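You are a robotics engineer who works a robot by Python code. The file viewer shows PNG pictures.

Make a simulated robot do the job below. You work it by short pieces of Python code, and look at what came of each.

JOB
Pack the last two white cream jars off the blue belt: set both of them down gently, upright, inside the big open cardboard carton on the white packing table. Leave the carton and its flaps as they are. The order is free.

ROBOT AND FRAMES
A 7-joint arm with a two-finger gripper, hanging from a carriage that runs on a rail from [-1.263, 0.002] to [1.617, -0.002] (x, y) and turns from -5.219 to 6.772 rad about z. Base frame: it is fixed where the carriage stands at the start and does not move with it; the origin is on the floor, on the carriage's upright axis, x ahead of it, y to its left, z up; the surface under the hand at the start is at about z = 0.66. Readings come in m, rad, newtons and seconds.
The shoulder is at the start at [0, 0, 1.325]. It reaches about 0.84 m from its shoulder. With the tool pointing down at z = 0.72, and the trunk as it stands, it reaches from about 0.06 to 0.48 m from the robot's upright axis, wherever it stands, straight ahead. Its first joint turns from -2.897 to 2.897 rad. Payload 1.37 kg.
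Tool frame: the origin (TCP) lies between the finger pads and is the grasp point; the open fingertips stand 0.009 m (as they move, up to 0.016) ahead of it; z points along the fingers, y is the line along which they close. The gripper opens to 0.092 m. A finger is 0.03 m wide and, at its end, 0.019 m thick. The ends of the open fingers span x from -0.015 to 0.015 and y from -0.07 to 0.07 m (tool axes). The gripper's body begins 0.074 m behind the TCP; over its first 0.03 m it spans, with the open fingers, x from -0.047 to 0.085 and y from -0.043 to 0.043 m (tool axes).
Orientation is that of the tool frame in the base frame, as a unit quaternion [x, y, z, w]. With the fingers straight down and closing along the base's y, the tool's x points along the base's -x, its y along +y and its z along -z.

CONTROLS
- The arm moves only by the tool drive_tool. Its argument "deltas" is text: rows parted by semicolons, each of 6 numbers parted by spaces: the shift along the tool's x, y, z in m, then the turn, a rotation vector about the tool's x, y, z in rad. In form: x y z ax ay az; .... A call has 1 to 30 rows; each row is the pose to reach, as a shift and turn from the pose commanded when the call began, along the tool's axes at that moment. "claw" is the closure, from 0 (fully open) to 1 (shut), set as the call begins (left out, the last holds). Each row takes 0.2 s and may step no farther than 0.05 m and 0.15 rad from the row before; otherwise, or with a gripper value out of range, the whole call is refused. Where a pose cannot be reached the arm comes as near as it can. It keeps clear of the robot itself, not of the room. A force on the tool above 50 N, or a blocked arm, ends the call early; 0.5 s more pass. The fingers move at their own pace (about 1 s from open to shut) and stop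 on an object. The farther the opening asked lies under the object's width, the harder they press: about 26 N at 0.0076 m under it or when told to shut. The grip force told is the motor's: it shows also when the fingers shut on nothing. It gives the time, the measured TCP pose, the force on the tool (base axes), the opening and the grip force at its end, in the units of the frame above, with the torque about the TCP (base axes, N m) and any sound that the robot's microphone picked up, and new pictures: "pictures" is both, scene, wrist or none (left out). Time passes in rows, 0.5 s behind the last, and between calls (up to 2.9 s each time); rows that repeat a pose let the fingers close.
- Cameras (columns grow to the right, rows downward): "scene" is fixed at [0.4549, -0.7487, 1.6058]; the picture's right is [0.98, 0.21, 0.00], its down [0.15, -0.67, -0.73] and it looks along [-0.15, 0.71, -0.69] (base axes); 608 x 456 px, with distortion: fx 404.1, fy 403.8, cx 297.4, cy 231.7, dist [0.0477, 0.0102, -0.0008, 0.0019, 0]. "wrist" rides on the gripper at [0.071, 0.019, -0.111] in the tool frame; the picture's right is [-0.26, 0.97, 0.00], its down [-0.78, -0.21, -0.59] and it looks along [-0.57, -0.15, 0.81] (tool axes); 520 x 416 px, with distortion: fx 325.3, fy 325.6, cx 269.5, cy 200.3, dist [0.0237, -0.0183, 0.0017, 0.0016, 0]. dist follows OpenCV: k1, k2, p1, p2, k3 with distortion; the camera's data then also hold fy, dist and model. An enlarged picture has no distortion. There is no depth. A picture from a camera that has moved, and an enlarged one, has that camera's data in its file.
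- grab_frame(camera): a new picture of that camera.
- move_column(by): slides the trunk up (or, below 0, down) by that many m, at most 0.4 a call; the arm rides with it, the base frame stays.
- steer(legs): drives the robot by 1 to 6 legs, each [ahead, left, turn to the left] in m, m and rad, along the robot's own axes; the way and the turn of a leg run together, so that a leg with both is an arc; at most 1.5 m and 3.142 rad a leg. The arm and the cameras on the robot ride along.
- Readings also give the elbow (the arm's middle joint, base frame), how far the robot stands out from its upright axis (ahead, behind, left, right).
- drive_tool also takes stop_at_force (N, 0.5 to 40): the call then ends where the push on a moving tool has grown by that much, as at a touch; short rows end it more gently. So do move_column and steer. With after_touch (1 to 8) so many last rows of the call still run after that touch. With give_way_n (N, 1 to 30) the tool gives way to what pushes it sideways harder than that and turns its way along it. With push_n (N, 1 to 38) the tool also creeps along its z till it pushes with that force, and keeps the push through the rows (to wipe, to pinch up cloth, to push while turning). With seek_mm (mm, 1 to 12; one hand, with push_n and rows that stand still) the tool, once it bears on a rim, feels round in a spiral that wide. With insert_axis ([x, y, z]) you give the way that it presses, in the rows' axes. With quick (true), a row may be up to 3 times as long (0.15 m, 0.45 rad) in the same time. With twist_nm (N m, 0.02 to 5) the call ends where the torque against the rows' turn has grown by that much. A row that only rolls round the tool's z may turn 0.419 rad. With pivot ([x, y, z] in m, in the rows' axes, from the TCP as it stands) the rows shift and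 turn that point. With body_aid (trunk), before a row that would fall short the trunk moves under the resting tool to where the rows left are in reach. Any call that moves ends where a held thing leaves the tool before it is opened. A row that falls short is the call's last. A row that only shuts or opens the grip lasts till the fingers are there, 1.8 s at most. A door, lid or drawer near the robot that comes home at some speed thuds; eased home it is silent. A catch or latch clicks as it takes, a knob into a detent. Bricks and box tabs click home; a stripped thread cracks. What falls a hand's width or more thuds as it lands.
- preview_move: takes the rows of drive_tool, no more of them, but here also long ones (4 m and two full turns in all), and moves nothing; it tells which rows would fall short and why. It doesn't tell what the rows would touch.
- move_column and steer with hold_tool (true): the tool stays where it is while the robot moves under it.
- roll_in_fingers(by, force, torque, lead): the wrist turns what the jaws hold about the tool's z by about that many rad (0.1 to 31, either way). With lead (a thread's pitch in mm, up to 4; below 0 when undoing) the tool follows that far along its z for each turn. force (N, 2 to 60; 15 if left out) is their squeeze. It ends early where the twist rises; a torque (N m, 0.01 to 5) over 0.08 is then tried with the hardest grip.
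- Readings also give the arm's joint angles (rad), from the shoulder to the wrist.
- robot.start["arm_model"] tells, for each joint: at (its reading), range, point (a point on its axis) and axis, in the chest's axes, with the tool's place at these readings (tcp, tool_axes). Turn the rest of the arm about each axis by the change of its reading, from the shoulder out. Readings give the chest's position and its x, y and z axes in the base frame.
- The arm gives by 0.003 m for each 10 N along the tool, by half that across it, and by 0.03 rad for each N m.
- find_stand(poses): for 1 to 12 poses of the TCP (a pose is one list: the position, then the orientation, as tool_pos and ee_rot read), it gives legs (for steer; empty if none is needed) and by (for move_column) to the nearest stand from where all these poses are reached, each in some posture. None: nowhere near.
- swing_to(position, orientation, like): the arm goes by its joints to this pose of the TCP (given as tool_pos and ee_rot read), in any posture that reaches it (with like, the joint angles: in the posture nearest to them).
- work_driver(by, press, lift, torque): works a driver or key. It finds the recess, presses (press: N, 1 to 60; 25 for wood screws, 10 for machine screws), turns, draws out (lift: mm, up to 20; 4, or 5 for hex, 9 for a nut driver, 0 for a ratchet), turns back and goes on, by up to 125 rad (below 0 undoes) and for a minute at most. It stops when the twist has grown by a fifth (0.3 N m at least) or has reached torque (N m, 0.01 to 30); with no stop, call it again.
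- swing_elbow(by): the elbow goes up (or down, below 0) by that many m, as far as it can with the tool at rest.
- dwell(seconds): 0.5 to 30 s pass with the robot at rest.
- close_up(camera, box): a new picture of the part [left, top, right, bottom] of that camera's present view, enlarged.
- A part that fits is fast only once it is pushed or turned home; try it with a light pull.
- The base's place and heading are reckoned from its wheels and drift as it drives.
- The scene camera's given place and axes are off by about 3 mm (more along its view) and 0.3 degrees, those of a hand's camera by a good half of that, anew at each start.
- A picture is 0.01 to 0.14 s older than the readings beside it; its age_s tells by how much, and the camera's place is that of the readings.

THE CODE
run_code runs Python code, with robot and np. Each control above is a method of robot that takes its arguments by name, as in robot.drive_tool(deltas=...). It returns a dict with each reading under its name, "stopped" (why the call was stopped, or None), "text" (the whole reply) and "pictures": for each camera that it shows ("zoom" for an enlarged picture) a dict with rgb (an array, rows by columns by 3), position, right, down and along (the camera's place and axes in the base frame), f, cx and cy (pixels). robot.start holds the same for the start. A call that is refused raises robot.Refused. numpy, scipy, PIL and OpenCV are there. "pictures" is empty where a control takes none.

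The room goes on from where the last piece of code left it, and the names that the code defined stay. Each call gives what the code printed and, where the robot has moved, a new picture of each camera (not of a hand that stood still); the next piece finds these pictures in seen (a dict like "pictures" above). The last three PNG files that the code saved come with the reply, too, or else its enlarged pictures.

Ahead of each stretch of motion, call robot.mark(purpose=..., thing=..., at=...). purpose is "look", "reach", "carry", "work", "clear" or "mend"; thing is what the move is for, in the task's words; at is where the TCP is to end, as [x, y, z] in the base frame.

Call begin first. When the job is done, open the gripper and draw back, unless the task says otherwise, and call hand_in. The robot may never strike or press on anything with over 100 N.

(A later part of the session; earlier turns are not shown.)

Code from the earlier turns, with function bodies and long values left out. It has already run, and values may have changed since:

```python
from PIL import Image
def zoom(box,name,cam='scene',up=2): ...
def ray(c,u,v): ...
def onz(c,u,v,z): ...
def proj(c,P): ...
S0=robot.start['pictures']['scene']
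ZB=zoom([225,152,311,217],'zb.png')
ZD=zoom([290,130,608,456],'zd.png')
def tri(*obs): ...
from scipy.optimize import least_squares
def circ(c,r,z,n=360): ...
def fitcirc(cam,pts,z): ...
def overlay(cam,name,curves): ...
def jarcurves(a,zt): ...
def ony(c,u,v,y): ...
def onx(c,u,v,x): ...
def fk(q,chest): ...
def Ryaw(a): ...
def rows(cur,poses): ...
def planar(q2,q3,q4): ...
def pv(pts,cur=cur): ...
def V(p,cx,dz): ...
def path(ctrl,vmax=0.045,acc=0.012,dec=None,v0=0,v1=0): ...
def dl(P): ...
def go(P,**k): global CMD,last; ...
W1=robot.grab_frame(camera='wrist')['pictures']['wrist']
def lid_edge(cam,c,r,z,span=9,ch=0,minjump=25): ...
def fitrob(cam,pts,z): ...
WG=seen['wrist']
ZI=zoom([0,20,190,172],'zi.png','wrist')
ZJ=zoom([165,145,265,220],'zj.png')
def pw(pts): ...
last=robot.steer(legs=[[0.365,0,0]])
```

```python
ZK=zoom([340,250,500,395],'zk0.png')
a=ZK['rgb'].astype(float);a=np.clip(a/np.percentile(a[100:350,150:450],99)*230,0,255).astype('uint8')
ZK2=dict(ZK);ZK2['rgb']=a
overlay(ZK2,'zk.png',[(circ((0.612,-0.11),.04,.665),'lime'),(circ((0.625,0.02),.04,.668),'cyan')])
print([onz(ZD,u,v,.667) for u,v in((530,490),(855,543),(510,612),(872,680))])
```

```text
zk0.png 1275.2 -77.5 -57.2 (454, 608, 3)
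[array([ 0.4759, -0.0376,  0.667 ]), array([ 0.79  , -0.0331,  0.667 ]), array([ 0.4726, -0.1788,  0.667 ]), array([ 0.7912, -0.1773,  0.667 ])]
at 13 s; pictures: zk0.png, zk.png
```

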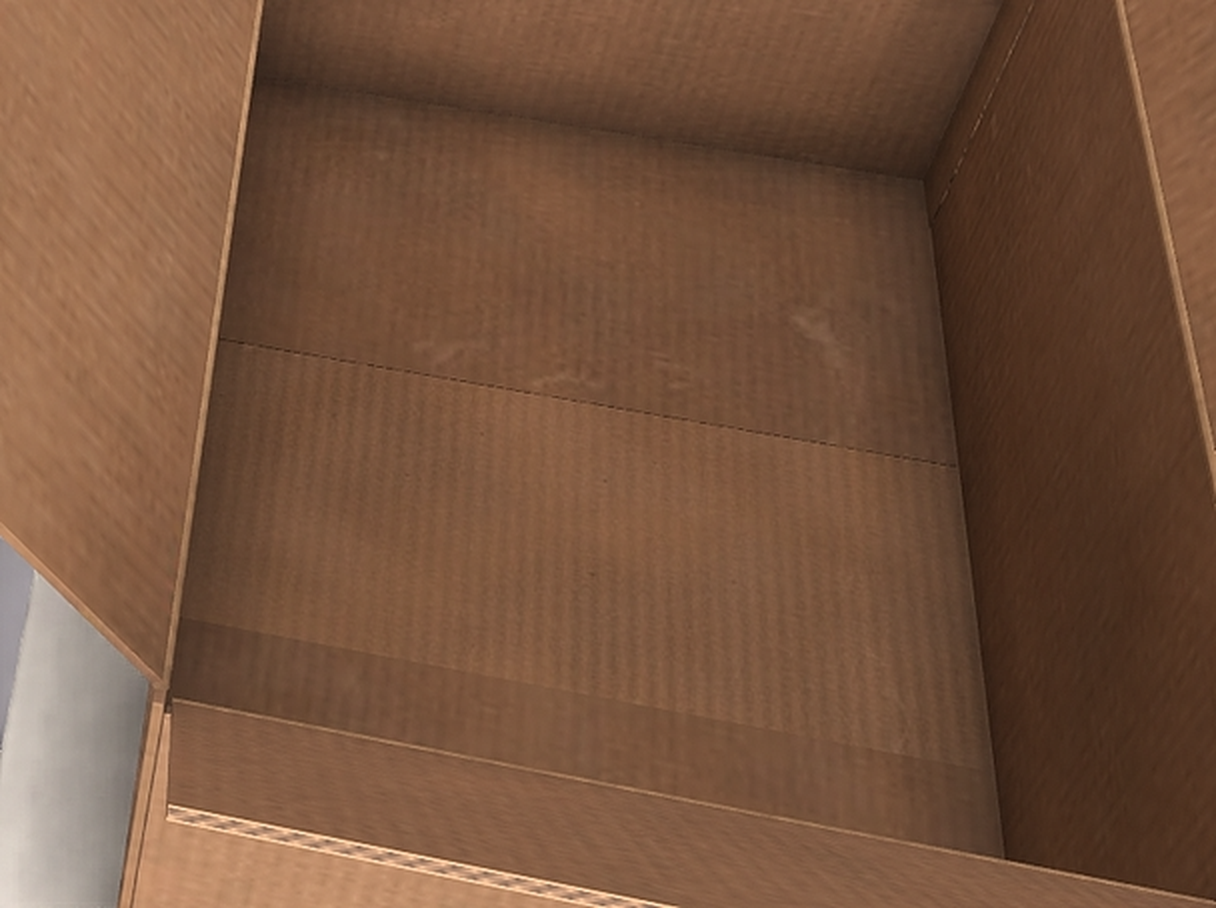

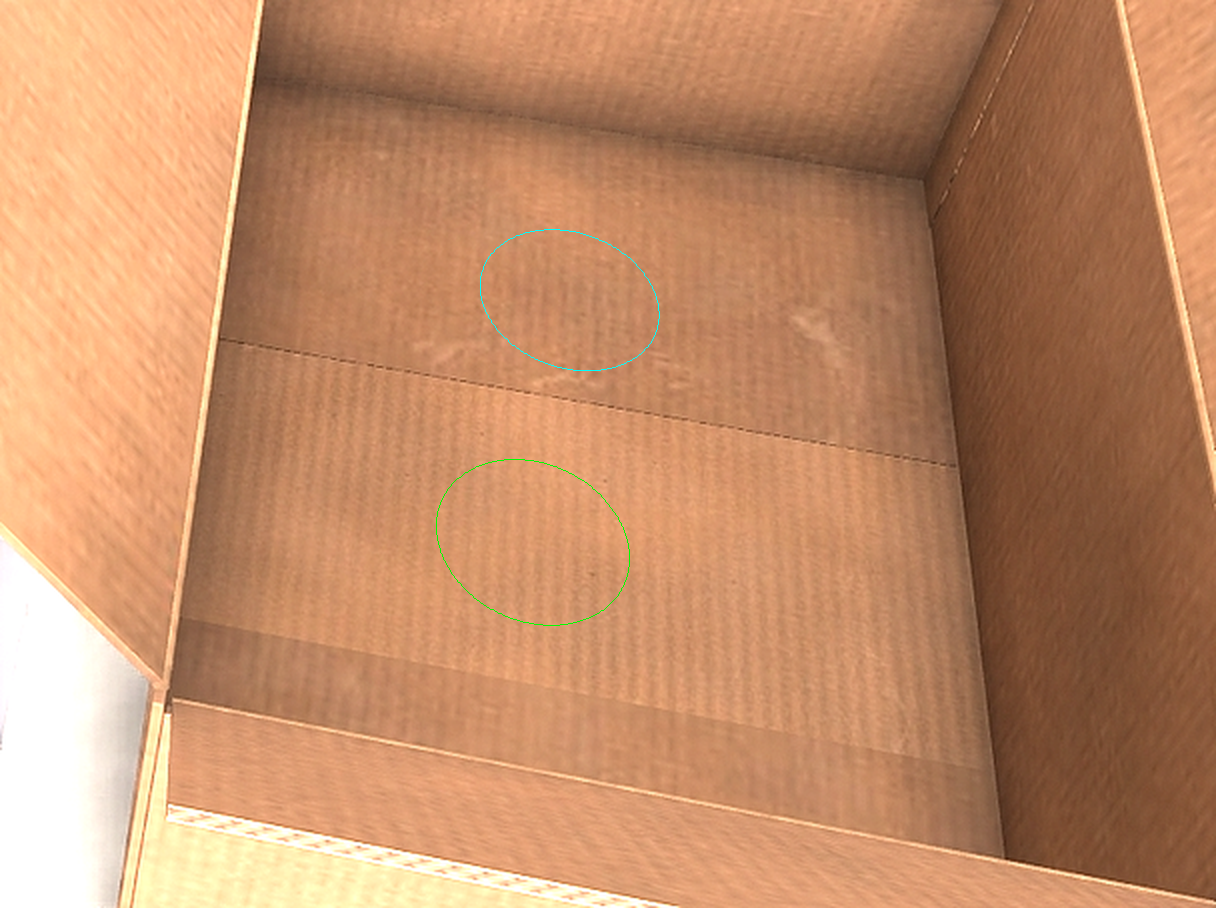

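```python
from scipy.spatial import cKDTree
def quad(a,b,c,n=60):
    a,b,c=map(np.array,(a,b,c));u,v=np.meshgrid(np.linspace(0,1,n*2),np.linspace(0,1,n));return a+u.reshape(-1,1)*(b-a)+v.reshape(-1,1)*(c-a)
x0,x1,y0,y1,zt=0.468,0.793,-0.34,0.133,0.885
CART=np.vstack([quad((x0,y0,.66),(x0,y1,.66),(x0,y0,zt)),quad((x1,y0,.66),(x1,y1,.66),(x1,y0,zt)),quad((x0,y0,.66),(x1,y0,.66),(x0,y0,zt)),quad((x0,y1,.66),(x1,y1,.66),(x0,y1,zt)),
 quad((x0,y0,zt),(x0,y1,zt),(0.367,y0,1.02)),quad((x0,y1,zt),(x1,y1,zt),(x0,0.223,1.023)),quad((x1,y0,zt),(x1,y1,zt),(0.87,y0,1.03)),quad((x0,y0,zt),(x1,y0,zt),(x0,-0.42,1.03))])
tree=cKDTree(CART)
def box(xs,ys,zs,n=7): return np.stack([g.ravel() for g in np.meshgrid(*[np.linspace(*s,n) for s in(xs,ys,zs)])],1)
HAND=np.vstack([box((-.015,.015),(-.07,.07),(-.074,.012)),box((-.055,.095),(-.05,.05),(-.16,-.074))])
JAR=np.vstack([circ((0,0),r,z,24) for r in(.02,.043) for z in(0,.03,.063)])
def clear(P,jar=True,cx=0.364):
    out=[]
    for p in P:
        pts=Ryaw(p[3]).apply(np.vstack([HAND,JAR]) if jar else HAND)+p[:3]
        r=np.hypot(p[0]-cx,p[1]);a=np.arctan2(p[1],p[0]-cx)+np.arcsin(min(1,.06/r))
        w=p[:3]+[0,0,.223];w2=w+.06*np.array([-np.sin(a),np.cos(a),0])
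        out.append((tree.query(pts)[0].min(),tree.query([w,w2])[0].min()-.045,r,a))
    return np.array(out)
CMD=np.array([0.354,0.310,1.122,0])
P=path([CMD,(0.45,0.22,1.125),(0.56,0.07,1.125),(0.612,-0.10,1.05),(0.612,-0.13,0.88),(0.612,-0.13,0.742)],vmax=0.047,acc=0.012,dec=0.009)
C=clear(P);print(np.c_[P,C])
t=robot.preview_move(deltas=dl(P))['text'];print(len(P),t)
if t.startswith('every') and C[:,:2].min()>0.028:
    robot.mark(purpose='carry',thing='white cream jar',at=[0.612,-0.13,0.728])
    go(P)
```

```text
[[ 0.3601  0.3042  1.1222  0.      0.099   0.3044  0.3043  1.7821]
 [ 0.3748  0.2901  1.1226  0.      0.0808  0.2975  0.2903  1.7418]
 [ 0.3977  0.2673  1.1232  0.      0.0552  0.2887  0.2694  1.6701]
 [ 0.428   0.235   1.1236  0.      0.038   0.2813  0.2436  1.5536]
 [ 0.4587  0.1995  1.1234  0.      0.0376  0.2794  0.2208  1.4026]
 [ 0.4876  0.1625  1.1221  0.      0.0401  0.2816  0.2042  1.2188]
 [ 0.5143  0.1241  1.119   0.      0.065   0.281   0.1949  1.003 ]
 [ 0.5384  0.0842  1.1134  0.      0.0953  0.2827  0.1936  0.7649]
 [ 0.5595  0.0434  1.1041  0.      0.1244  0.2848  0.2003  0.5226]
 [ 0.5772  0.0026  1.0892  0.      0.1376  0.2869  0.2133  0.2975]
 [ 0.5911 -0.0359  1.0664  0.      0.1351  0.2876  0.2299  0.1074]
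 [ 0.6007 -0.0687  1.0345  0.      0.1236  0.2847  0.2465 -0.0367]
 [ 0.6065 -0.0931  0.9949  0.      0.1064  0.2657  0.2598 -0.1334]
 [ 0.6096 -0.1092  0.951   0.      0.0986  0.2415  0.2688 -0.1932]
 [ 0.6111 -0.1192  0.9052  0.      0.0949  0.2153  0.2743 -0.2291]
 [ 0.6117 -0.1252  0.8587  0.      0.0676  0.1879  0.2776 -0.2502]
 [ 0.6119 -0.1282  0.8175  0.      0.0494  0.1634  0.2791 -0.2606]
 [ 0.612  -0.1295  0.7851  0.      0.049   0.1441  0.2797 -0.265 ]
 [ 0.612  -0.1299  0.7618  0.      0.049   0.1302  0.28   -0.2665]
 [ 0.612  -0.13    0.7474  0.      0.049   0.1224  0.28   -0.2668]
 [ 0.612  -0.13    0.742   0.      0.049   0.1197  0.28   -0.2669]]
21 every row is in reach
time_s: 17.4
tool_pos: [0.6118, -0.1306, 0.7433]
ee_rot: [0.001, 1.0, 0.001, 0.0]
force: [0.1, -0.3, -2.7]
torque: [-0.04, 0.0, 0.0]
gripper_width: 0.0812
gripper_force: 23.1
joint angles: [0.264, -0.003, 0.316, 0.524, 0.002, -0.838, -0.265]
elbow: [0.4411, -0.0209, 1.1861]
joints allow a turn about the tool's z of: [3.142, -2.618]
trunk travel left (down, up): [-0.523, 0.137]
robot x, y, heading: [0.3673, 0.0009, -0.002]
stands out: [0.33, 0.094, 0.122, 0.188]
chest position: [0.3625, -0.0006, 1.4808]
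chest axes: [[1.0, -0.003, -0.0001], [0.003, 1.0, 0.0], [0.0001, 0.0, 1.0]]
at 17 s; pictures: scene, wrist
```

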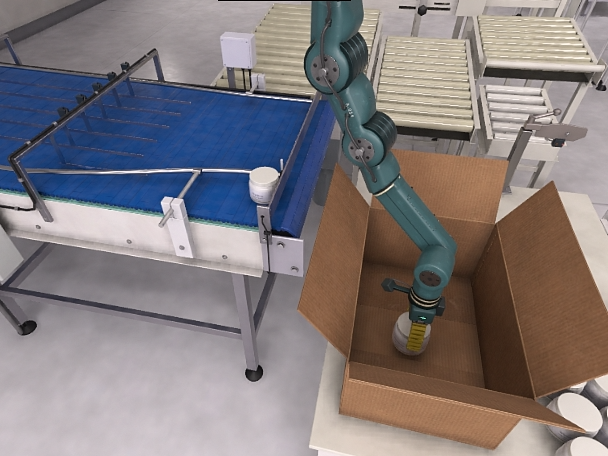

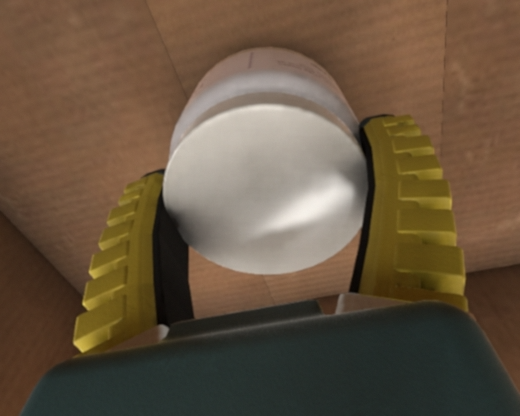

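```python
W3=seen['wrist']
for z in(.66,.665,.67,.675): print(z,onz(W3,170,57,z)[1],onz(W3,445,70,z)[1],'|',onz(ZK,540,688,z)[1],onz(ZK,540,394,z)[1])
zs=CMD[2]-np.cumsum([.003,.003,.002]+[.0015]*11)
P=np.array([[CMD[0],CMD[1],z,0] for z in zs])
t=robot.preview_move(deltas=dl(P))['text'];print(zs[-1],t)
robot.mark(purpose='carry',thing='white cream jar',at=[0.612,-0.13,0.728])
go(P,stop_at_force=2.5)
ZL=zoom([375,290,455,365],'zl.png')
```

```text
0.66 -0.17386880847561909 -0.027188681263299888 | -0.175626332275428 -0.03005707935730717
0.665 -0.17220381603982202 -0.02932960805978925 | -0.17865590336722625 -0.03385620666034517
0.67 -0.17053882360402495 -0.031470534856278626 | -0.18168547445902472 -0.037655333963383386
0.675 -0.16887383116822788 -0.033611461652768 | -0.18471504555082296 -0.041454461266421605
0.7175 every row is in reach
time_s: 20.2
tool_pos: [0.6109, -0.1283, 0.7268]
ee_rot: [0.001, 1.0, 0.001, 0.0]
force: [0.3, 0.1, -2.5]
torque: [-0.01, -0.01, 0.01]
gripper_width: 0.0812
gripper_force: 23.3
joint angles: [0.262, 0.161, 0.166, 0.393, 0.003, -0.719, -0.264]
elbow: [0.468, -0.0292, 1.1917]
joints allow a turn about the tool's z of: [3.142, -2.618]
trunk travel left (down, up): [-0.52, 0.14]
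robot x, y, heading: [0.3673, 0.0009, -0.002]
stands out: [0.33, 0.094, 0.122, 0.187]
chest position: [0.3633, 0.0, 1.4817]
chest axes: [[1.0, -0.0029, -0.0001], [0.0029, 1.0, 0.0], [0.0001, 0.0, 1.0]]
stopped in row 12: the force on the tool changed by as much as was asked; the commanded pose now lies on the row's line, as far along as the tool got
zl.png 2461.4 -405.3 -352.5 (454, 608, 3)
at 20 s; pictures: scene, wrist, zl.png
```

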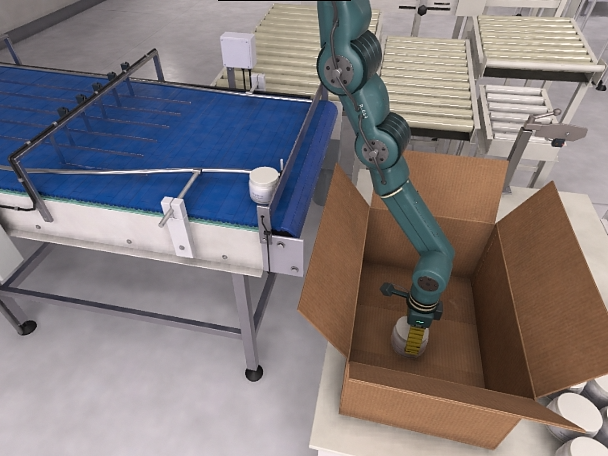

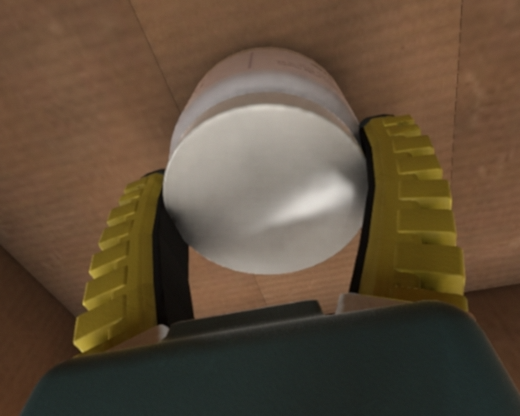

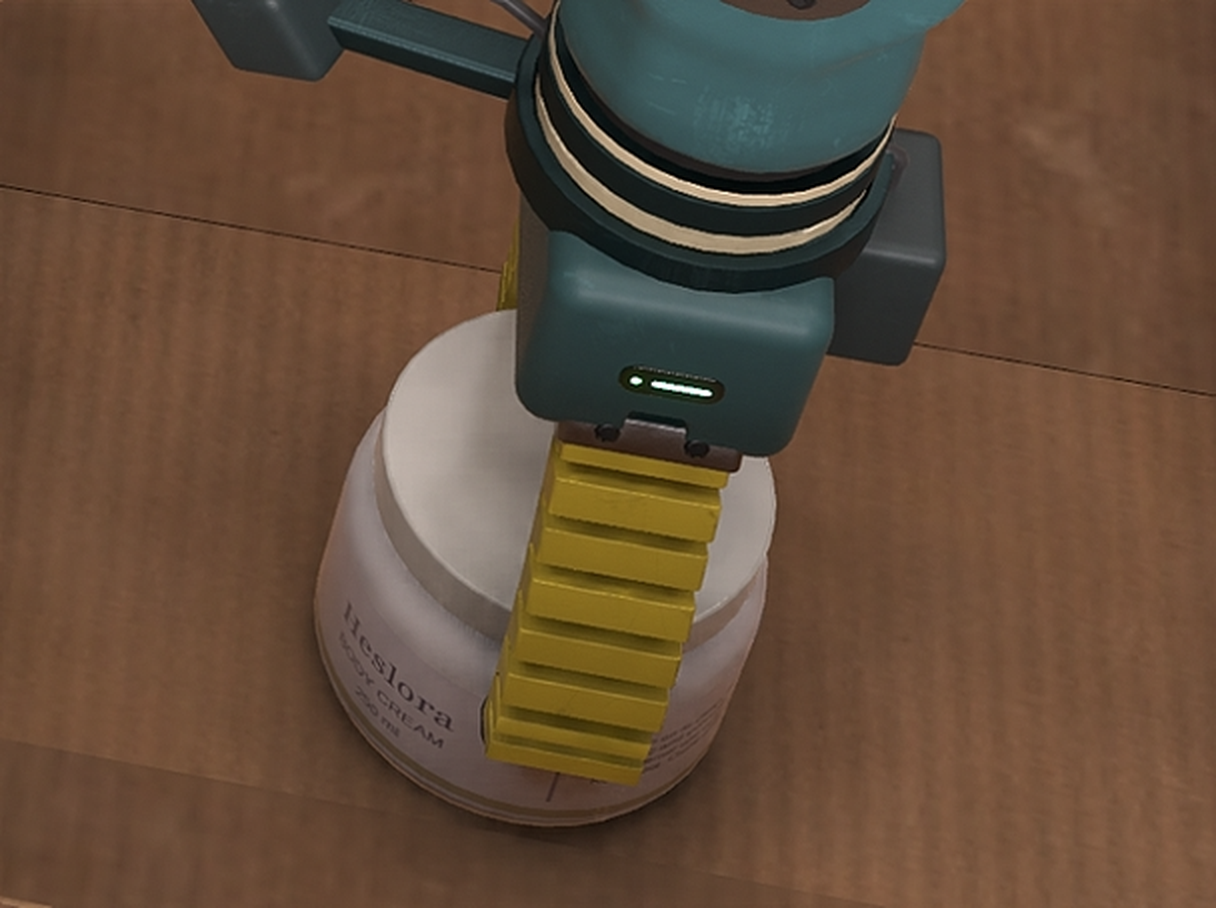

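```python
CMD=np.array([0.612,-0.13,0.7262,0])
robot.mark(purpose='carry',thing='white cream jar',at=[0.612,-0.13,0.724])
go([CMD-[0,0,.002,0]])
if last['force'][2]>-1.0:
    robot.mark(purpose='clear',thing='white cream jar',at=[0.612,-0.13,0.724])
    go([CMD],claw=0)
```

```text
time_s: 20.6
tool_pos: [0.6107, -0.1283, 0.7263]
ee_rot: [0.001, 1.0, 0.001, 0.0]
force: [-2.7, 1.6, 5.8]
torque: [0.05, -0.04, 0.01]
gripper_width: 0.0806
gripper_force: 22.5
joint angles: [0.262, 0.169, 0.157, 0.386, 0.003, -0.714, -0.265]
elbow: [0.4647, -0.0304, 1.1877]
joints allow a turn about the tool's z of: [3.142, -2.618]
trunk travel left (down, up): [-0.52, 0.14]
robot x, y, heading: [0.3673, 0.0009, -0.002]
stands out: [0.33, 0.094, 0.122, 0.187]
chest position: [0.3631, 0.0, 1.4819]
chest axes: [[1.0, -0.003, -0.0002], [0.003, 1.0, 0.0001], [0.0002, -0.0001, 1.0]]
time_s: 21.6
tool_pos: [0.611, -0.1283, 0.7267]
ee_rot: [0.001, 1.0, 0.001, 0.0]
force: [-0.8, -0.1, 0.1]
mean force: [0.12, 0.24, -0.92]
torque: [0.01, -0.05, 0.01]
gripper_width: 0.0922
gripper_force: 0.2
joint angles: [0.262, 0.162, 0.164, 0.391, 0.003, -0.717, -0.264]
elbow: [0.4664, -0.0295, 1.1908]
joints allow a turn about the tool's z of: [3.142, -2.618]
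trunk travel left (down, up): [-0.52, 0.14]
robot x, y, heading: [0.3673, 0.0009, -0.002]
stands out: [0.33, 0.094, 0.122, 0.199]
chest position: [0.3632, 0.0, 1.4818]
chest axes: [[1.0, -0.003, -0.0001], [0.003, 1.0, 0.0], [0.0001, 0.0, 1.0]]
at 22 s; pictures: scene, wrist
```

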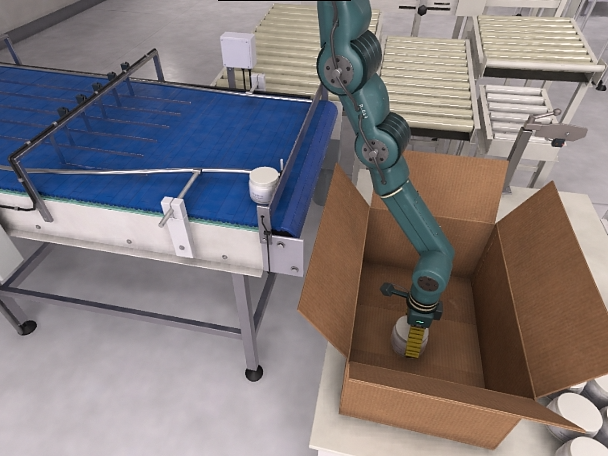

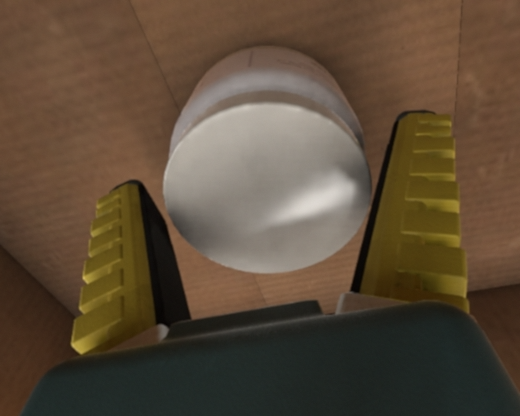

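```python
CMD=np.array([0.6112,-0.1287,0.7255,0])
P=path([CMD,(0.6112,-0.1287,0.86),(0.60,-0.08,1.02),(0.52,0.11,1.10,.02),(0.36,0.20,1.10,.05),(0.20,0.15,1.07,.08),(0.171,0.124,1.0,.08)],vmax=0.047,acc=0.012,dec=0.009)
C=clear(P,False);print(np.c_[P,C])
t=robot.preview_move(deltas=dl(P))['text'];print(len(P),t)
if t.startswith('every') and C[:,:2].min()>0.028:
    robot.mark(purpose='reach',thing='second white cream jar',at=[0.171,0.124,0.947])
    go(P)
    ZM=zoom([220,130,320,215],'zm.png')
```

```text
[[ 0.6112 -0.1287  0.7335  0.      0.0482  0.1151  0.2787 -0.2629]
 [ 0.6111 -0.1283  0.753   0.      0.0481  0.1246  0.2785 -0.2618]
 [ 0.6108 -0.127   0.784   0.      0.0478  0.1424  0.2775 -0.2573]
 [ 0.6098 -0.1231  0.8262  0.0001  0.0492  0.1669  0.2749 -0.2443]
 [ 0.6077 -0.1157  0.8704  0.0003  0.0714  0.1918  0.2698 -0.2189]
 [ 0.6042 -0.1039  0.9136  0.0007  0.0944  0.2148  0.2617 -0.1768]
 [ 0.5985 -0.0863  0.9545  0.0016  0.1144  0.2347  0.2499 -0.1101]
 [ 0.5901 -0.0622  0.9913  0.0032  0.1296  0.2505  0.2345 -0.0095]
 [ 0.5784 -0.032   1.0224  0.0057  0.1388  0.2511  0.2168  0.1323]
 [ 0.5634  0.0022  1.0473  0.0092  0.1329  0.2516  0.1995  0.3165]
 [ 0.5448  0.0382  1.0665  0.0134  0.1132  0.253   0.1848  0.5389]
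 [ 0.5218  0.0741  1.0807  0.0185  0.0909  0.2553  0.1743  0.7901]
 [ 0.4936  0.1075  1.0904  0.0244  0.0715  0.2577  0.1684  1.0569]
 [ 0.4594  0.136   1.0961  0.0311  0.0633  0.2565  0.1661  1.3285]
 [ 0.4199  0.1571  1.0975  0.0387  0.0722  0.2565  0.1668  1.5968]
 [ 0.3769  0.1694  1.0954  0.0468  0.0635  0.2558  0.1699  1.856 ]
 [ 0.3324  0.1726  1.0908  0.0552  0.0609  0.2535  0.1755  2.1009]
 [ 0.2883  0.1686  1.0833  0.0633  0.0784  0.254   0.1848  2.3233]
 [ 0.2464  0.1594  1.0704  0.0707  0.1078  0.255   0.1981  2.5142]
 [ 0.2131  0.1481  1.0524  0.0759  0.1352  0.2535  0.2114  2.6534]
 [ 0.1914  0.1379  1.0329  0.0786  0.1456  0.2491  0.2209  2.7427]
 [ 0.179   0.1303  1.0159  0.0797  0.1469  0.2436  0.2263  2.7964]
 [ 0.173   0.1257  1.0045  0.08    0.1473  0.2391  0.2287  2.8252]
 [ 0.171   0.124   1.      0.08    0.1474  0.2372  0.2294  2.8351]]
24 every row is in reach
time_s: 26.7
tool_pos: [0.1705, 0.1245, 0.997]
ee_rot: [-0.036, 0.999, 0.001, 0.002]
force: [0.0, -0.2, 0.6]
torque: [0.0, -0.01, 0.01]
gripper_width: 0.0922
gripper_force: 0.1
joint angles: [-2.84, -0.84, 0.897, 1.62, -0.003, -1.681, 2.763]
elbow: [0.4304, -0.0241, 1.2247]
joints allow a turn about the tool's z of: [0.175, -5.76]
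trunk travel left (down, up): [-0.52, 0.14]
robot x, y, heading: [0.3673, 0.0009, -0.002]
stands out: [0.33, 0.293, 0.196, 0.101]
chest position: [0.3633, 0.0, 1.4818]
chest axes: [[1.0, -0.003, 0.0], [0.003, 1.0, 0.0], [0.0, 0.0, 1.0]]
zm.png 2166.0 450.5 543.7 (454, 608, 3)
at 27 s; pictures: scene, wrist, zm.png
```

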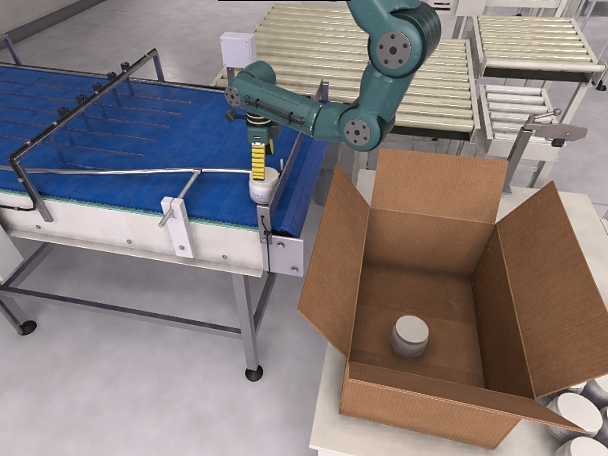

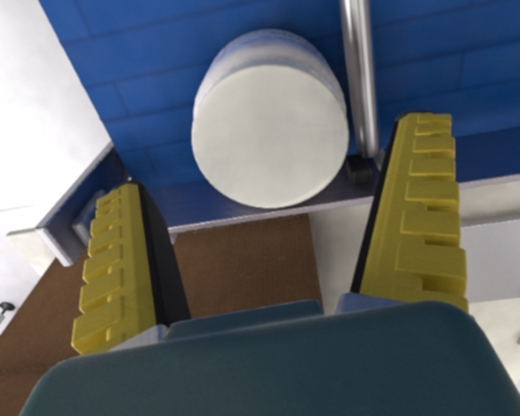

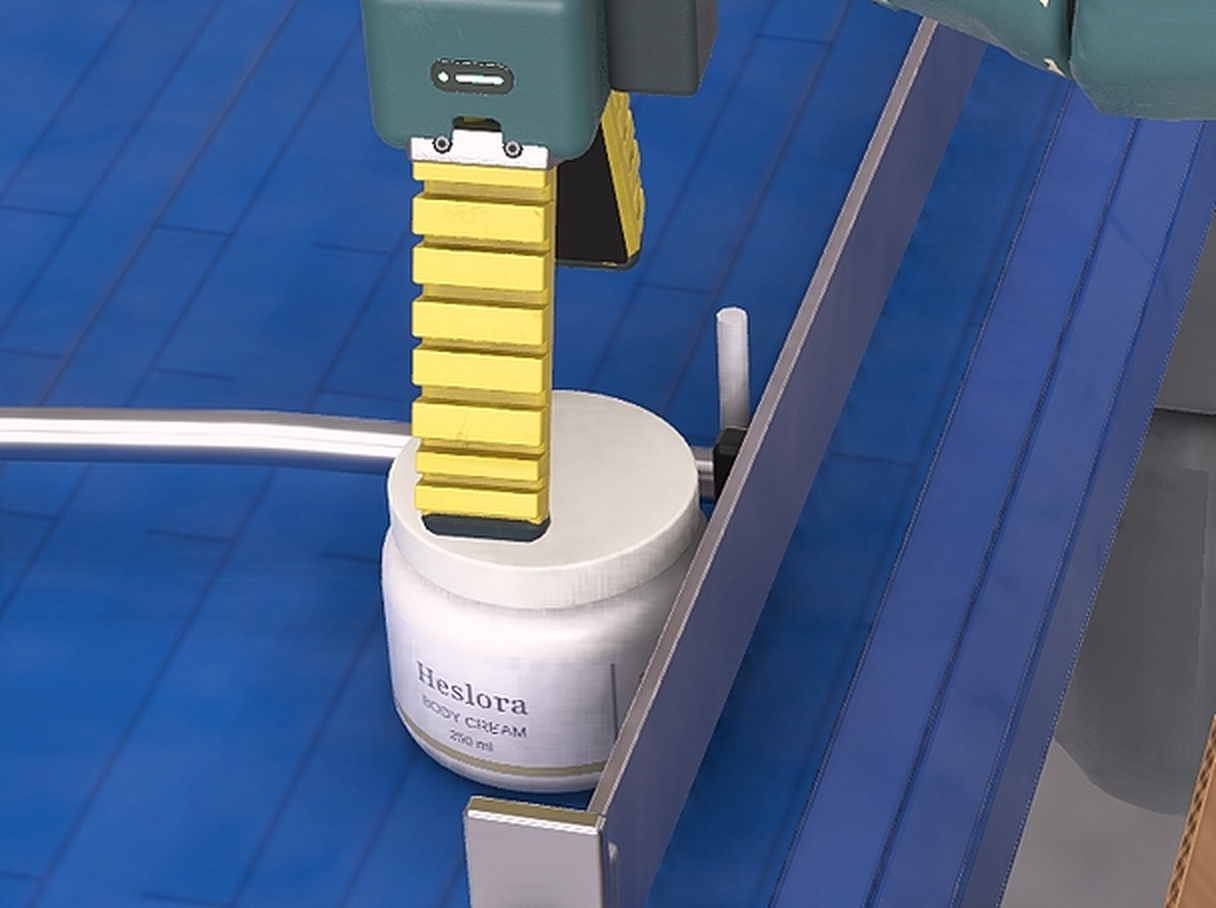

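```python
W4=seen['wrist']
def asW1(w): 
    c=dict(W1);c['rgb']=w['rgb'];return c
def lidfit(w,c0,z0,vmin):
    c=asW1(w);E=lid_edge(c,c0,.0395,z0,span=9);E=E[E[:,1]>vmin]
    f=lambda p:np.linalg.norm(np.array([onz(c,u,v,p[2])[:2] for u,v in E])-p[:2],axis=1)-0.0396
    r=least_squares(f,[*c0,z0],loss='cauchy',f_scale=.0003);return r.x,len(E),np.median(abs(r.fun))
a1=lidfit(W1,(-.007,.314),.957,118);b1=lidfit(W4,(-.006,.310),.957,122);g1=lidfit(WG,(-.008,.312),1.008,200)
print(a1,b1,g1,sep='\n')
c=asW1(W4);c['up']=2;overlay(c,'ow.png',[(circ(b1[0],.0396,b1[0][2]),'red')])
ZN=zoom([300,90,440,210],'zn.png','wrist')
print('rod',[onz(W4,362,100,z) for z in(.915,.923,.93)],[onz(ZB,772,310,z) for z in(.915,.923,.93)])
```

```text
(array([-0.0075,  0.3139,  0.9572]), 54, np.float64(3.2326739923919934e-05))
(array([-0.0075,  0.3105,  0.9604]), 54, np.float64(5.443129938579455e-05))
(array([-0.0074,  0.3093,  1.0098]), 36, np.float64(4.577883137960384e-05))
zn.png 1133.2 -87.7 383.4 (417, 520, 3)
rod [array([0.1731, 0.179 , 0.915 ]), array([0.1699, 0.1772, 0.923 ]), array([0.1672, 0.1757, 0.93  ])] [array([0.1971, 0.1894, 0.915 ]), array([0.2001, 0.1786, 0.923 ]), array([0.2027, 0.1691, 0.93  ])]
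at 27 s; pictures: ow.png, zn.png
```

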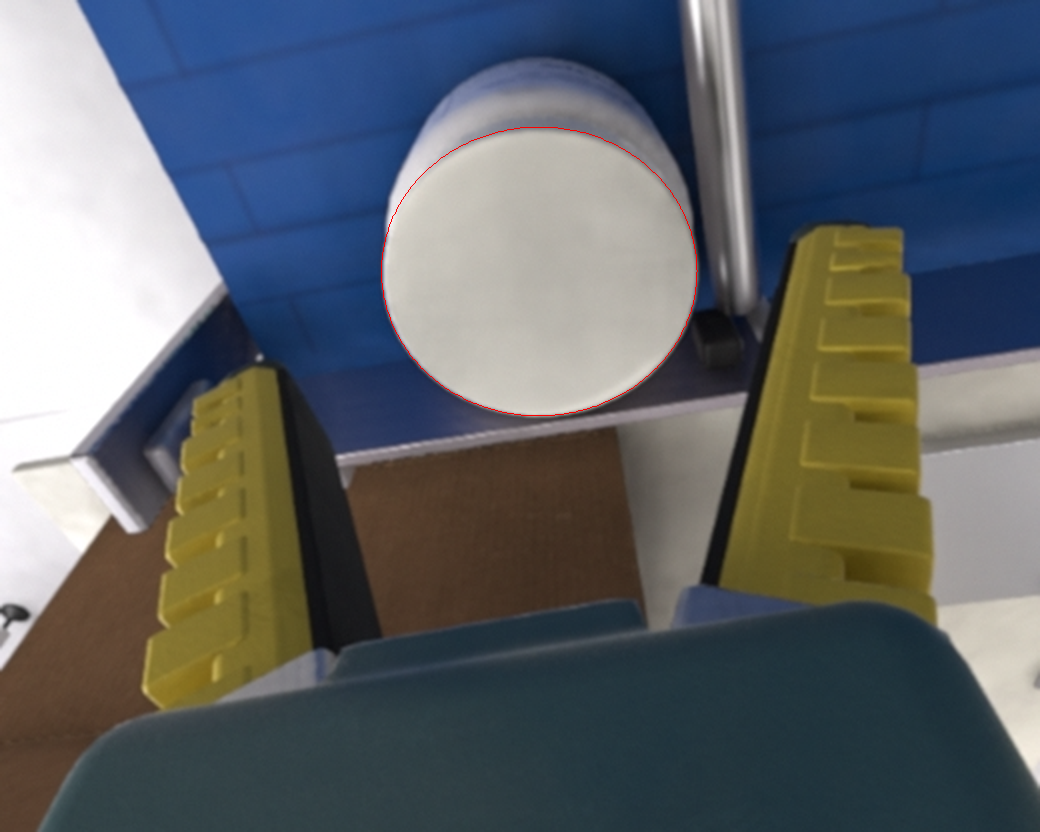

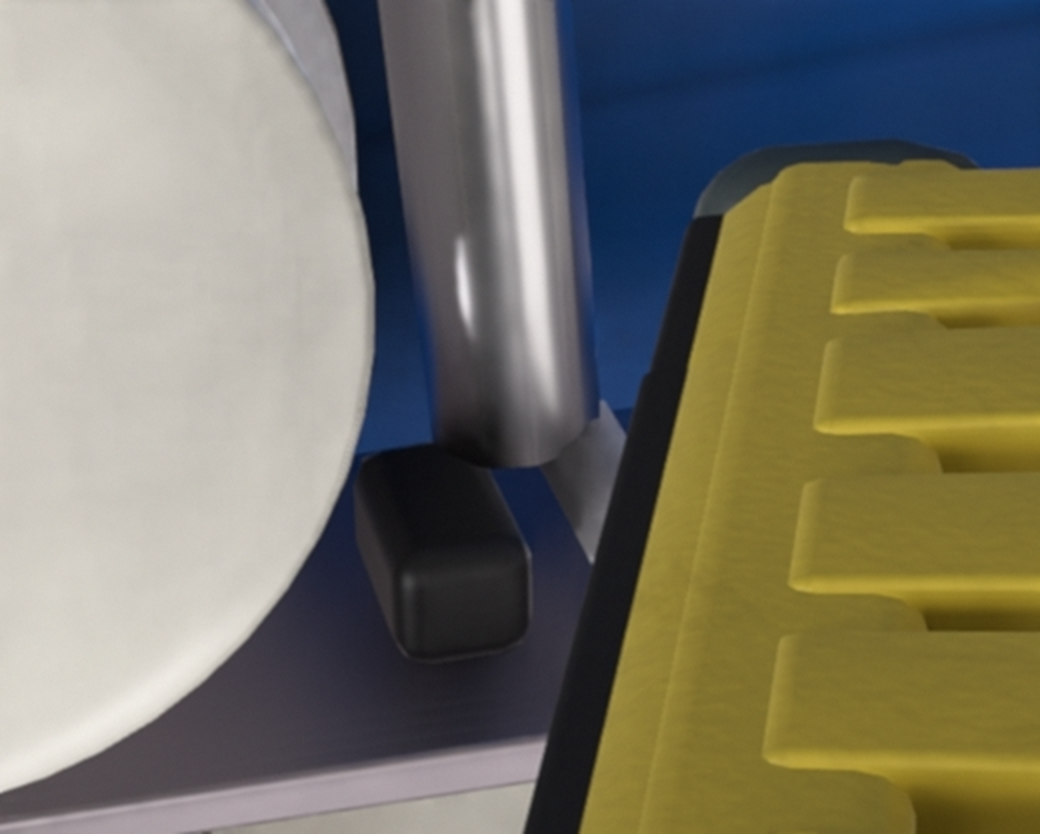

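```python
G=CMD+[0.0008,0.0002,-0.0485,0]
P=path([CMD,G+[0,0,.03,0],G],acc=0.007,dec=0.005)
t=robot.preview_move(deltas=dl(P))['text'];print(t)
if t.startswith('every'):
    robot.mark(purpose='reach',thing='second white cream jar',at=[0.171,0.124,0.948])
    go(P)
    if not last['stopped'] and np.linalg.norm(last['force'])<4:
        go([CMD],claw=1)
    ZM=zoom([220,135,320,215],'zm.png')
```

```text
every row is in reach
time_s: 28.3
tool_pos: [0.172, 0.1242, 0.9485]
ee_rot: [-0.036, 0.999, 0.001, 0.001]
force: [0.3, 0.1, 1.0]
torque: [0.0, 0.01, -0.01]
gripper_width: 0.0922
gripper_force: 0.0
joint angles: [-2.836, -0.78, 0.81, 1.51, -0.002, -1.541, 2.759]
elbow: [0.4299, -0.0236, 1.2166]
joints allow a turn about the tool's z of: [0.175, -5.76]
trunk travel left (down, up): [-0.52, 0.14]
robot x, y, heading: [0.3673, 0.0009, -0.002]
stands out: [0.33, 0.291, 0.196, 0.1]
chest position: [0.3633, 0.0, 1.4818]
chest axes: [[1.0, -0.003, 0.0], [0.003, 1.0, 0.0], [0.0, 0.0, 1.0]]
time_s: 29.4
tool_pos: [0.1721, 0.1242, 0.948]
ee_rot: [-0.036, 0.999, 0.001, 0.002]
force: [0.4, 0.5, -0.3]
mean force: [-0.17, -0.01, -0.09]
torque: [0.04, -0.04, 0.01]
gripper_width: 0.0795
gripper_force: 23.8
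joint angles: [-2.836, -0.778, 0.81, 1.506, -0.003, -1.541, 2.759]
elbow: [0.4284, -0.0197, 1.2153]
joints allow a turn about the tool's z of: [0.175, -5.76]
trunk travel left (down, up): [-0.52, 0.14]
robot x, y, heading: [0.3673, 0.0009, -0.002]
stands out: [0.33, 0.292, 0.183, 0.1]
chest position: [0.3633, 0.0, 1.4818]
chest axes: [[1.0, -0.003, 0.0], [0.003, 1.0, 0.0], [0.0, 0.0, 1.0]]
zm.png 2300.8 459.7 549.2 (454, 608, 3)
at 29 s; pictures: scene, wrist, zm.png
```

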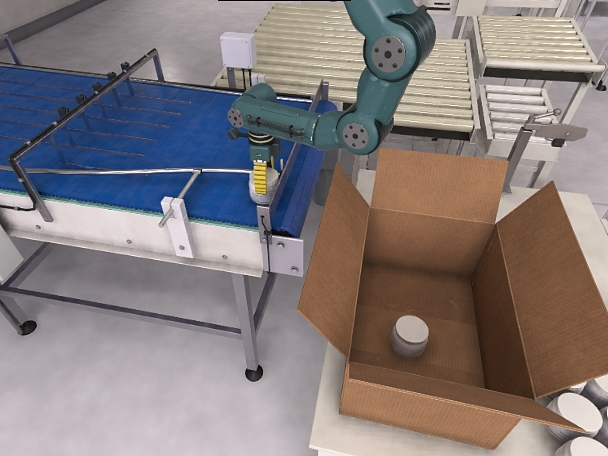

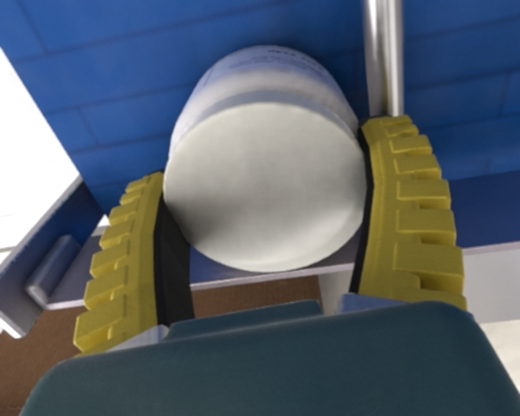

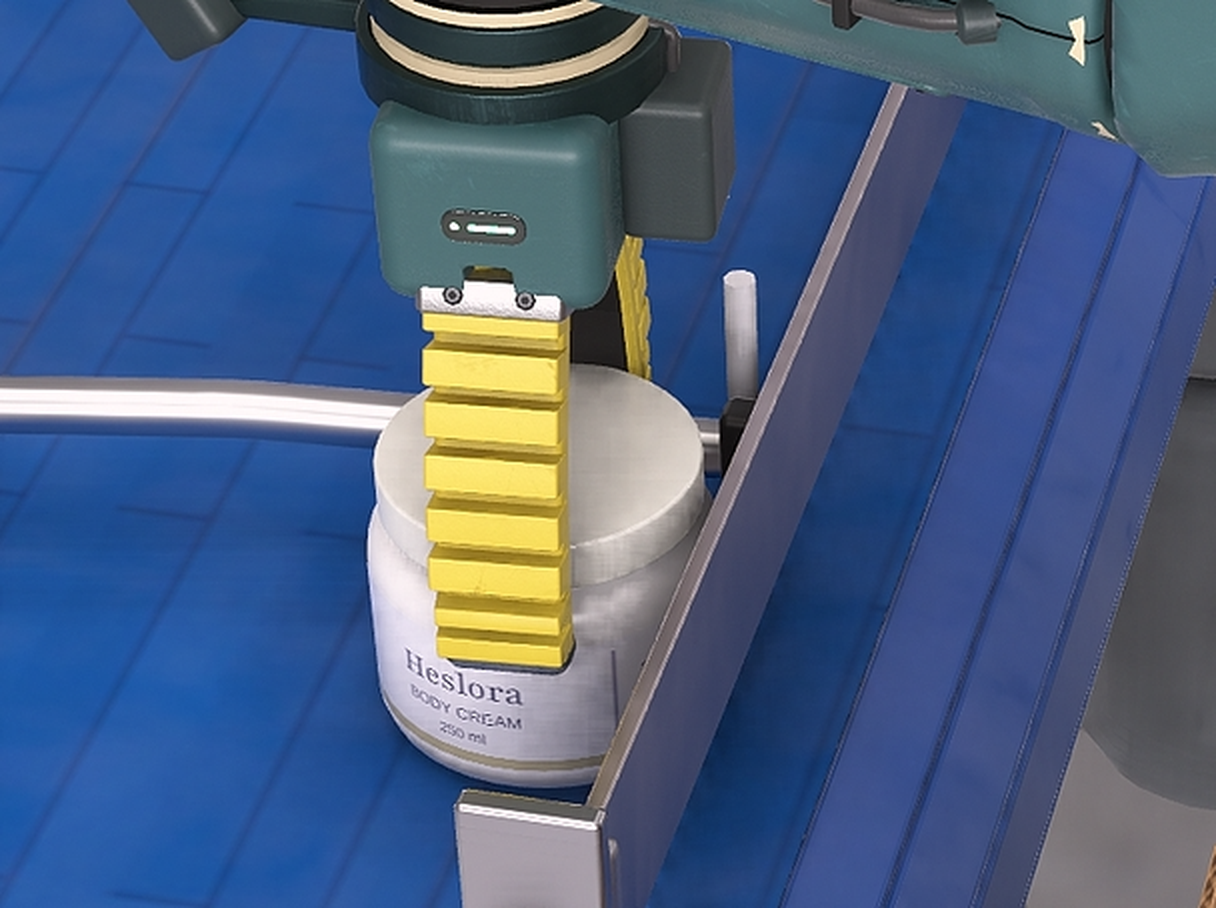

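```python
WG2=seen['wrist'];print(lidfit(WG2,(-.008,.310),1.008,200))
PIN=np.vstack([circ((0.208,0.175),.004,z,8) for z in np.linspace(.93,.978,10)]+[quad((.216,-.01,.89),(.216,.6,.89),(.216,-.01,.958))])
JA=np.vstack([circ((0.612,-0.129),r,z,40) for r,z in((.043,.68),(.043,.70),(.043,.715),(.04,.736),(.02,.736))])
tree=cKDTree(np.vstack([CART,JA]));tp_=cKDTree(PIN)
P=path([CMD,(0.168,0.124,1.03,.08),(0.165,0.124,1.105,.08),(0.27,0.175,1.125,.07),(0.40,0.19,1.125,.05),(0.53,0.10,1.125,.02),(0.62,0.005,1.06,0),(0.622,0.005,0.88,0),(0.622,0.005,0.736,0)],vmax=0.047,acc=0.010,dec=0.009)
C=clear(P);cp=[tp_.query(Ryaw(p[3]).apply(JAR)+p[:3])[0].min() for p in P];print(np.c_[P,C,cp])
t=robot.preview_move(deltas=dl(P))['text'];print(len(P),t)
```

```text
(array([-0.008 ,  0.3094,  1.0087]), 36, np.float64(7.380954311739588e-05))
[[0.1715 0.1242 0.9582 0.08   0.1373 0.2084 0.2291 2.8337 0.0022]
 [0.1707 0.1242 0.9745 0.08   0.1404 0.2196 0.2297 2.8349 0.0028]
 [0.1697 0.1242 1.0003 0.08   0.1488 0.2383 0.2306 2.836  0.0037]
 [0.1696 0.1248 1.0358 0.0798 0.1552 0.2649 0.2311 2.8335 0.0152]
 [0.1774 0.1295 1.0796 0.0789 0.1468 0.2953 0.2271 2.8024 0.0395]
 [0.2077 0.1443 1.108  0.0759 0.1194 0.3046 0.2127 2.6823 0.0673]
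 [0.2481 0.1607 1.1187 0.0715 0.0871 0.2991 0.1981 2.5034 0.0777]
 [0.2911 0.1733 1.1229 0.0661 0.0591 0.292  0.188  2.2938 0.0897]
 [0.3356 0.1796 1.1246 0.0596 0.0438 0.2874 0.1818 2.0638 0.1162]
 [0.3805 0.177  1.125  0.052  0.0425 0.2862 0.1778 1.822  0.1511]
 [0.4236 0.1641 1.1249 0.0436 0.0474 0.2844 0.1745 1.5734 0.1888]
 [0.4634 0.1432 1.1237 0.0352 0.0528 0.2849 0.1743 1.3152 0.2264]
 [0.5003 0.1177 1.1195 0.0269 0.0706 0.2839 0.1801 1.0518 0.2606]
 [0.5344 0.0897 1.1105 0.0192 0.0891 0.2787 0.1925 0.8014 0.2896]
 [0.565  0.0615 1.0934 0.0123 0.1033 0.2689 0.2102 0.5866 0.3144]
 [0.5895 0.0372 1.0648 0.0068 0.1081 0.2505 0.2285 0.4293 0.3334]
 [0.6054 0.0209 1.0261 0.0034 0.1006 0.2239 0.2423 0.3367 0.3465]
 [0.6139 0.0124 0.9828 0.0016 0.0852 0.1935 0.2502 0.2917 0.3549]
 [0.6182 0.0082 0.9382 0.0007 0.0684 0.1641 0.2543 0.2705 0.3592]
 [0.6204 0.0063 0.8932 0.0003 0.0567 0.1389 0.2565 0.2605 0.3614]
 [0.6214 0.0054 0.8482 0.0001 0.0576 0.115  0.2575 0.2561 0.3648]
 [0.6218 0.0051 0.8085 0.     0.0529 0.0935 0.2579 0.2546 0.3719]
 [0.622  0.005  0.7774 0.     0.038  0.0766 0.258  0.2541 0.38  ]
 [0.622  0.005  0.755  0.     0.0251 0.0644 0.258  0.2541 0.3873]
 [0.622  0.005  0.7412 0.     0.025  0.0568 0.258  0.254  0.3923]
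 [0.622  0.005  0.736  0.     0.0229 0.054  0.258  0.254  0.3943]]
26 every row is in reach
at 29 s; pictures: scene, wrist
```

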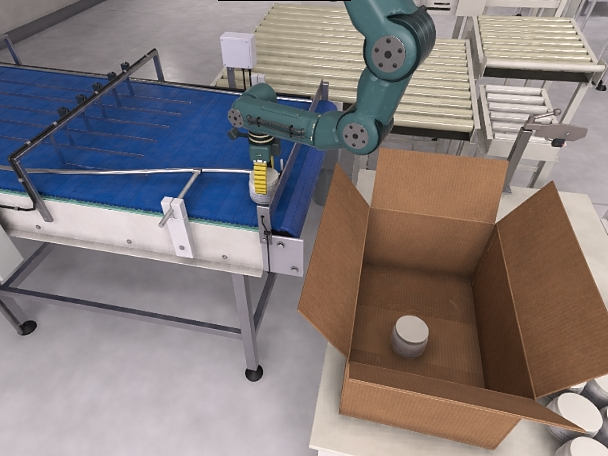

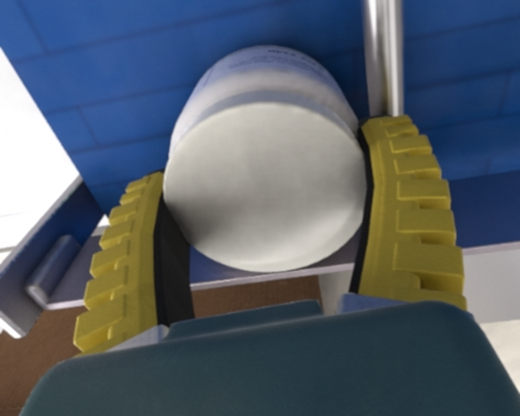

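```python
P[:5,0]-=[0.0012,0.003,0.004,0.004,0.002]
t=robot.preview_move(deltas=dl(P))['text'];print(len(P),t)
if t.startswith('every'):
    robot.mark(purpose='carry',thing='second white cream jar',at=[0.622,0.005,0.728])
    go(P)
    print(lidfit(robot.grab_frame(camera='wrist')['pictures']['wrist'],(-.008,.310),1.008,200))
```

```text
26 every row is in reach
time_s: 35.0
tool_pos: [0.6215, 0.0038, 0.7343]
ee_rot: [0.004, 1.0, 0.003, -0.001]
force: [0.0, 0.3, -2.9]
torque: [0.03, -0.05, 0.04]
gripper_width: 0.0795
gripper_force: 22.6
joint angles: [-0.251, -0.019, 0.211, 0.639, 0.003, -0.831, 0.253]
elbow: [0.4221, 0.0143, 1.1806]
joints allow a turn about the tool's z of: [2.618, -3.142]
trunk travel left (down, up): [-0.52, 0.14]
robot x, y, heading: [0.3673, 0.0009, -0.002]
stands out: [0.33, 0.094, 0.122, 0.094]
chest position: [0.3633, 0.0, 1.4818]
chest axes: [[1.0, -0.003, 0.0], [0.003, 1.0, 0.0], [0.0, 0.0, 1.0]]
(array([-0.0059,  0.3083,  1.0068]), 13, np.float64(0.00037523893907739914))
at 35 s; pictures: scene, wrist
```

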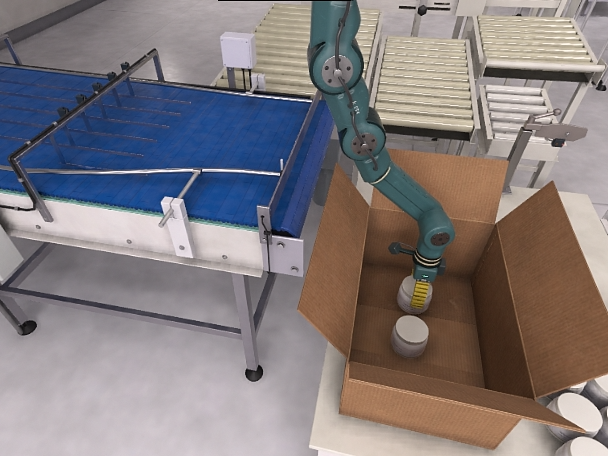

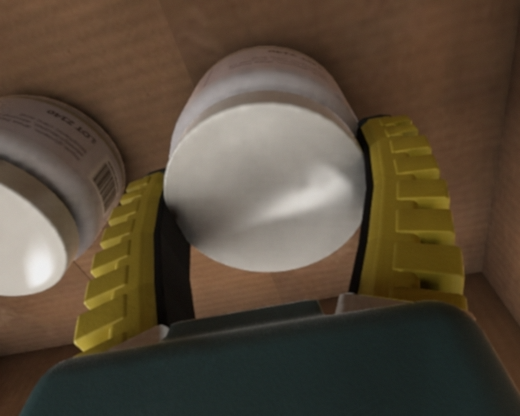

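```python
zs=CMD[2]-np.cumsum([.002,.002]+[.0013]*8+[.001])
P=np.array([[CMD[0],CMD[1],z,0] for z in zs])
robot.mark(purpose='carry',thing='second white cream jar',at=[0.622,0.005,0.728])
go(P,stop_at_force=2.5,after_touch=1)
if last['force'][2]>-1.2:
    robot.mark(purpose='clear',thing='second white cream jar',at=[0.622,0.005,0.728])
    go([CMD],claw=0)
```

```text
time_s: 37.2
tool_pos: [0.622, 0.0047, 0.7266]
ee_rot: [0.004, 1.0, 0.003, 0.0]
force: [-0.4, -1.2, 0.0]
torque: [0.01, -0.06, -0.03]
gripper_width: 0.0795
gripper_force: 22.9
joint angles: [-0.253, 0.03, 0.171, 0.59, 0.003, -0.789, 0.253]
elbow: [0.4297, 0.0158, 1.1815]
joints allow a turn about the tool's z of: [2.618, -3.142]
a touch in row 6; it went on from row 11
trunk travel left (down, up): [-0.52, 0.14]
robot x, y, heading: [0.3673, 0.0009, -0.002]
stands out: [0.33, 0.094, 0.122, 0.094]
chest position: [0.3632, 0.0, 1.4818]
chest axes: [[1.0, -0.003, -0.0001], [0.003, 1.0, 0.0], [0.0001, 0.0, 1.0]]
time_s: 37.8
tool_pos: [0.6203, 0.0023, 0.7248]
ee_rot: [0.003, 1.0, 0.001, 0.001]
force: [-0.3, 0.2, -0.5]
mean force: [-0.2, -0.05, -0.26]
torque: [0.02, -0.05, 0.02]
gripper_width: 0.092
gripper_force: 0.1
joint angles: [-0.253, 0.035, 0.164, 0.583, 0.003, -0.782, 0.253]
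elbow: [0.4324, 0.0153, 1.1793]
joints allow a turn about the tool's z of: [2.618, -3.142]
trunk travel left (down, up): [-0.52, 0.14]
robot x, y, heading: [0.3673, 0.0009, -0.002]
stands out: [0.33, 0.094, 0.122, 0.094]
chest position: [0.3633, 0.0, 1.4818]
chest axes: [[1.0, -0.003, 0.0], [0.003, 1.0, 0.0], [0.0, 0.0, 1.0]]
at 38 s; pictures: scene, wrist
```

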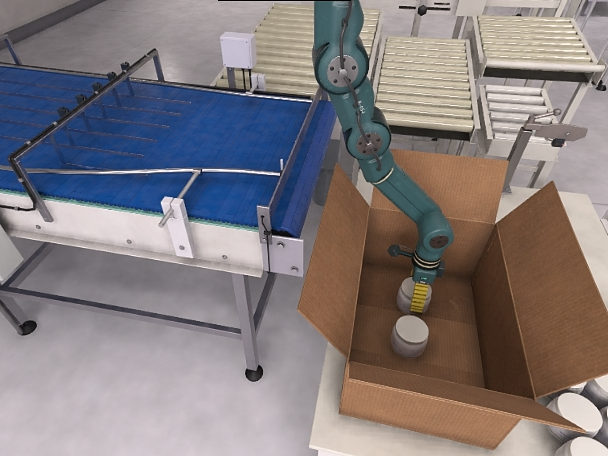

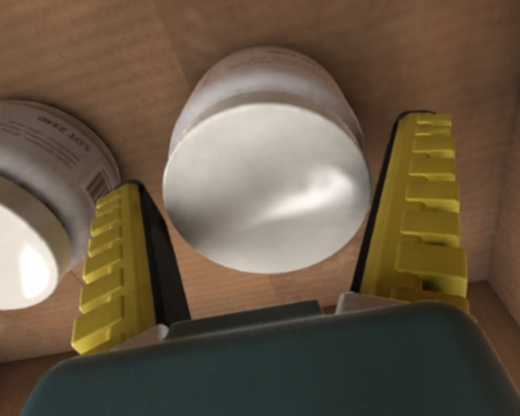

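```python
CMD=np.array([0.622,0.005,0.726,0])
P=path([CMD,(0.622,0.005,1.07,0)],vmax=0.047,acc=0.012)
t=robot.preview_move(deltas=dl(P))['text'];print(len(P),t)
if t.startswith('every'):
    robot.mark(purpose='clear',thing='second white cream jar',at=[0.622,0.005,1.07])
    go(P)
S9=robot.grab_frame(camera='scene')['pictures']['scene']
Image.fromarray((S9['rgb']//2+S0['rgb']//2)).resize((1216,912),Image.LANCZOS).save('blend.png')
ZO=zoom([350,260,480,370],'zo.png')
```

```text
11 every row is in reach
time_s: 40.5
tool_pos: [0.6202, 0.0032, 1.0706]
ee_rot: [0.003, 1.0, 0.001, 0.0]
force: [0.2, -0.2, -0.6]
torque: [-0.03, -0.01, 0.0]
gripper_width: 0.092
gripper_force: 0.1
joint angles: [-0.25, -0.757, 1.007, 1.67, 0.003, -1.918, 0.255]
elbow: [0.3294, -0.0087, 1.2261]
joints allow a turn about the tool's z of: [2.618, -3.142]
trunk travel left (down, up): [-0.52, 0.14]
robot x, y, heading: [0.3673, 0.0009, -0.002]
stands out: [0.33, 0.183, 0.122, 0.094]
chest position: [0.3633, 0.0, 1.4818]
chest axes: [[1.0, -0.003, 0.0], [0.003, 1.0, 0.0], [0.0, 0.0, 1.0]]
zo.png 1676.4 -178.3 -116.4 (454, 608, 3)
at 40 s; pictures: scene, wrist, blend.png, zo.png
```

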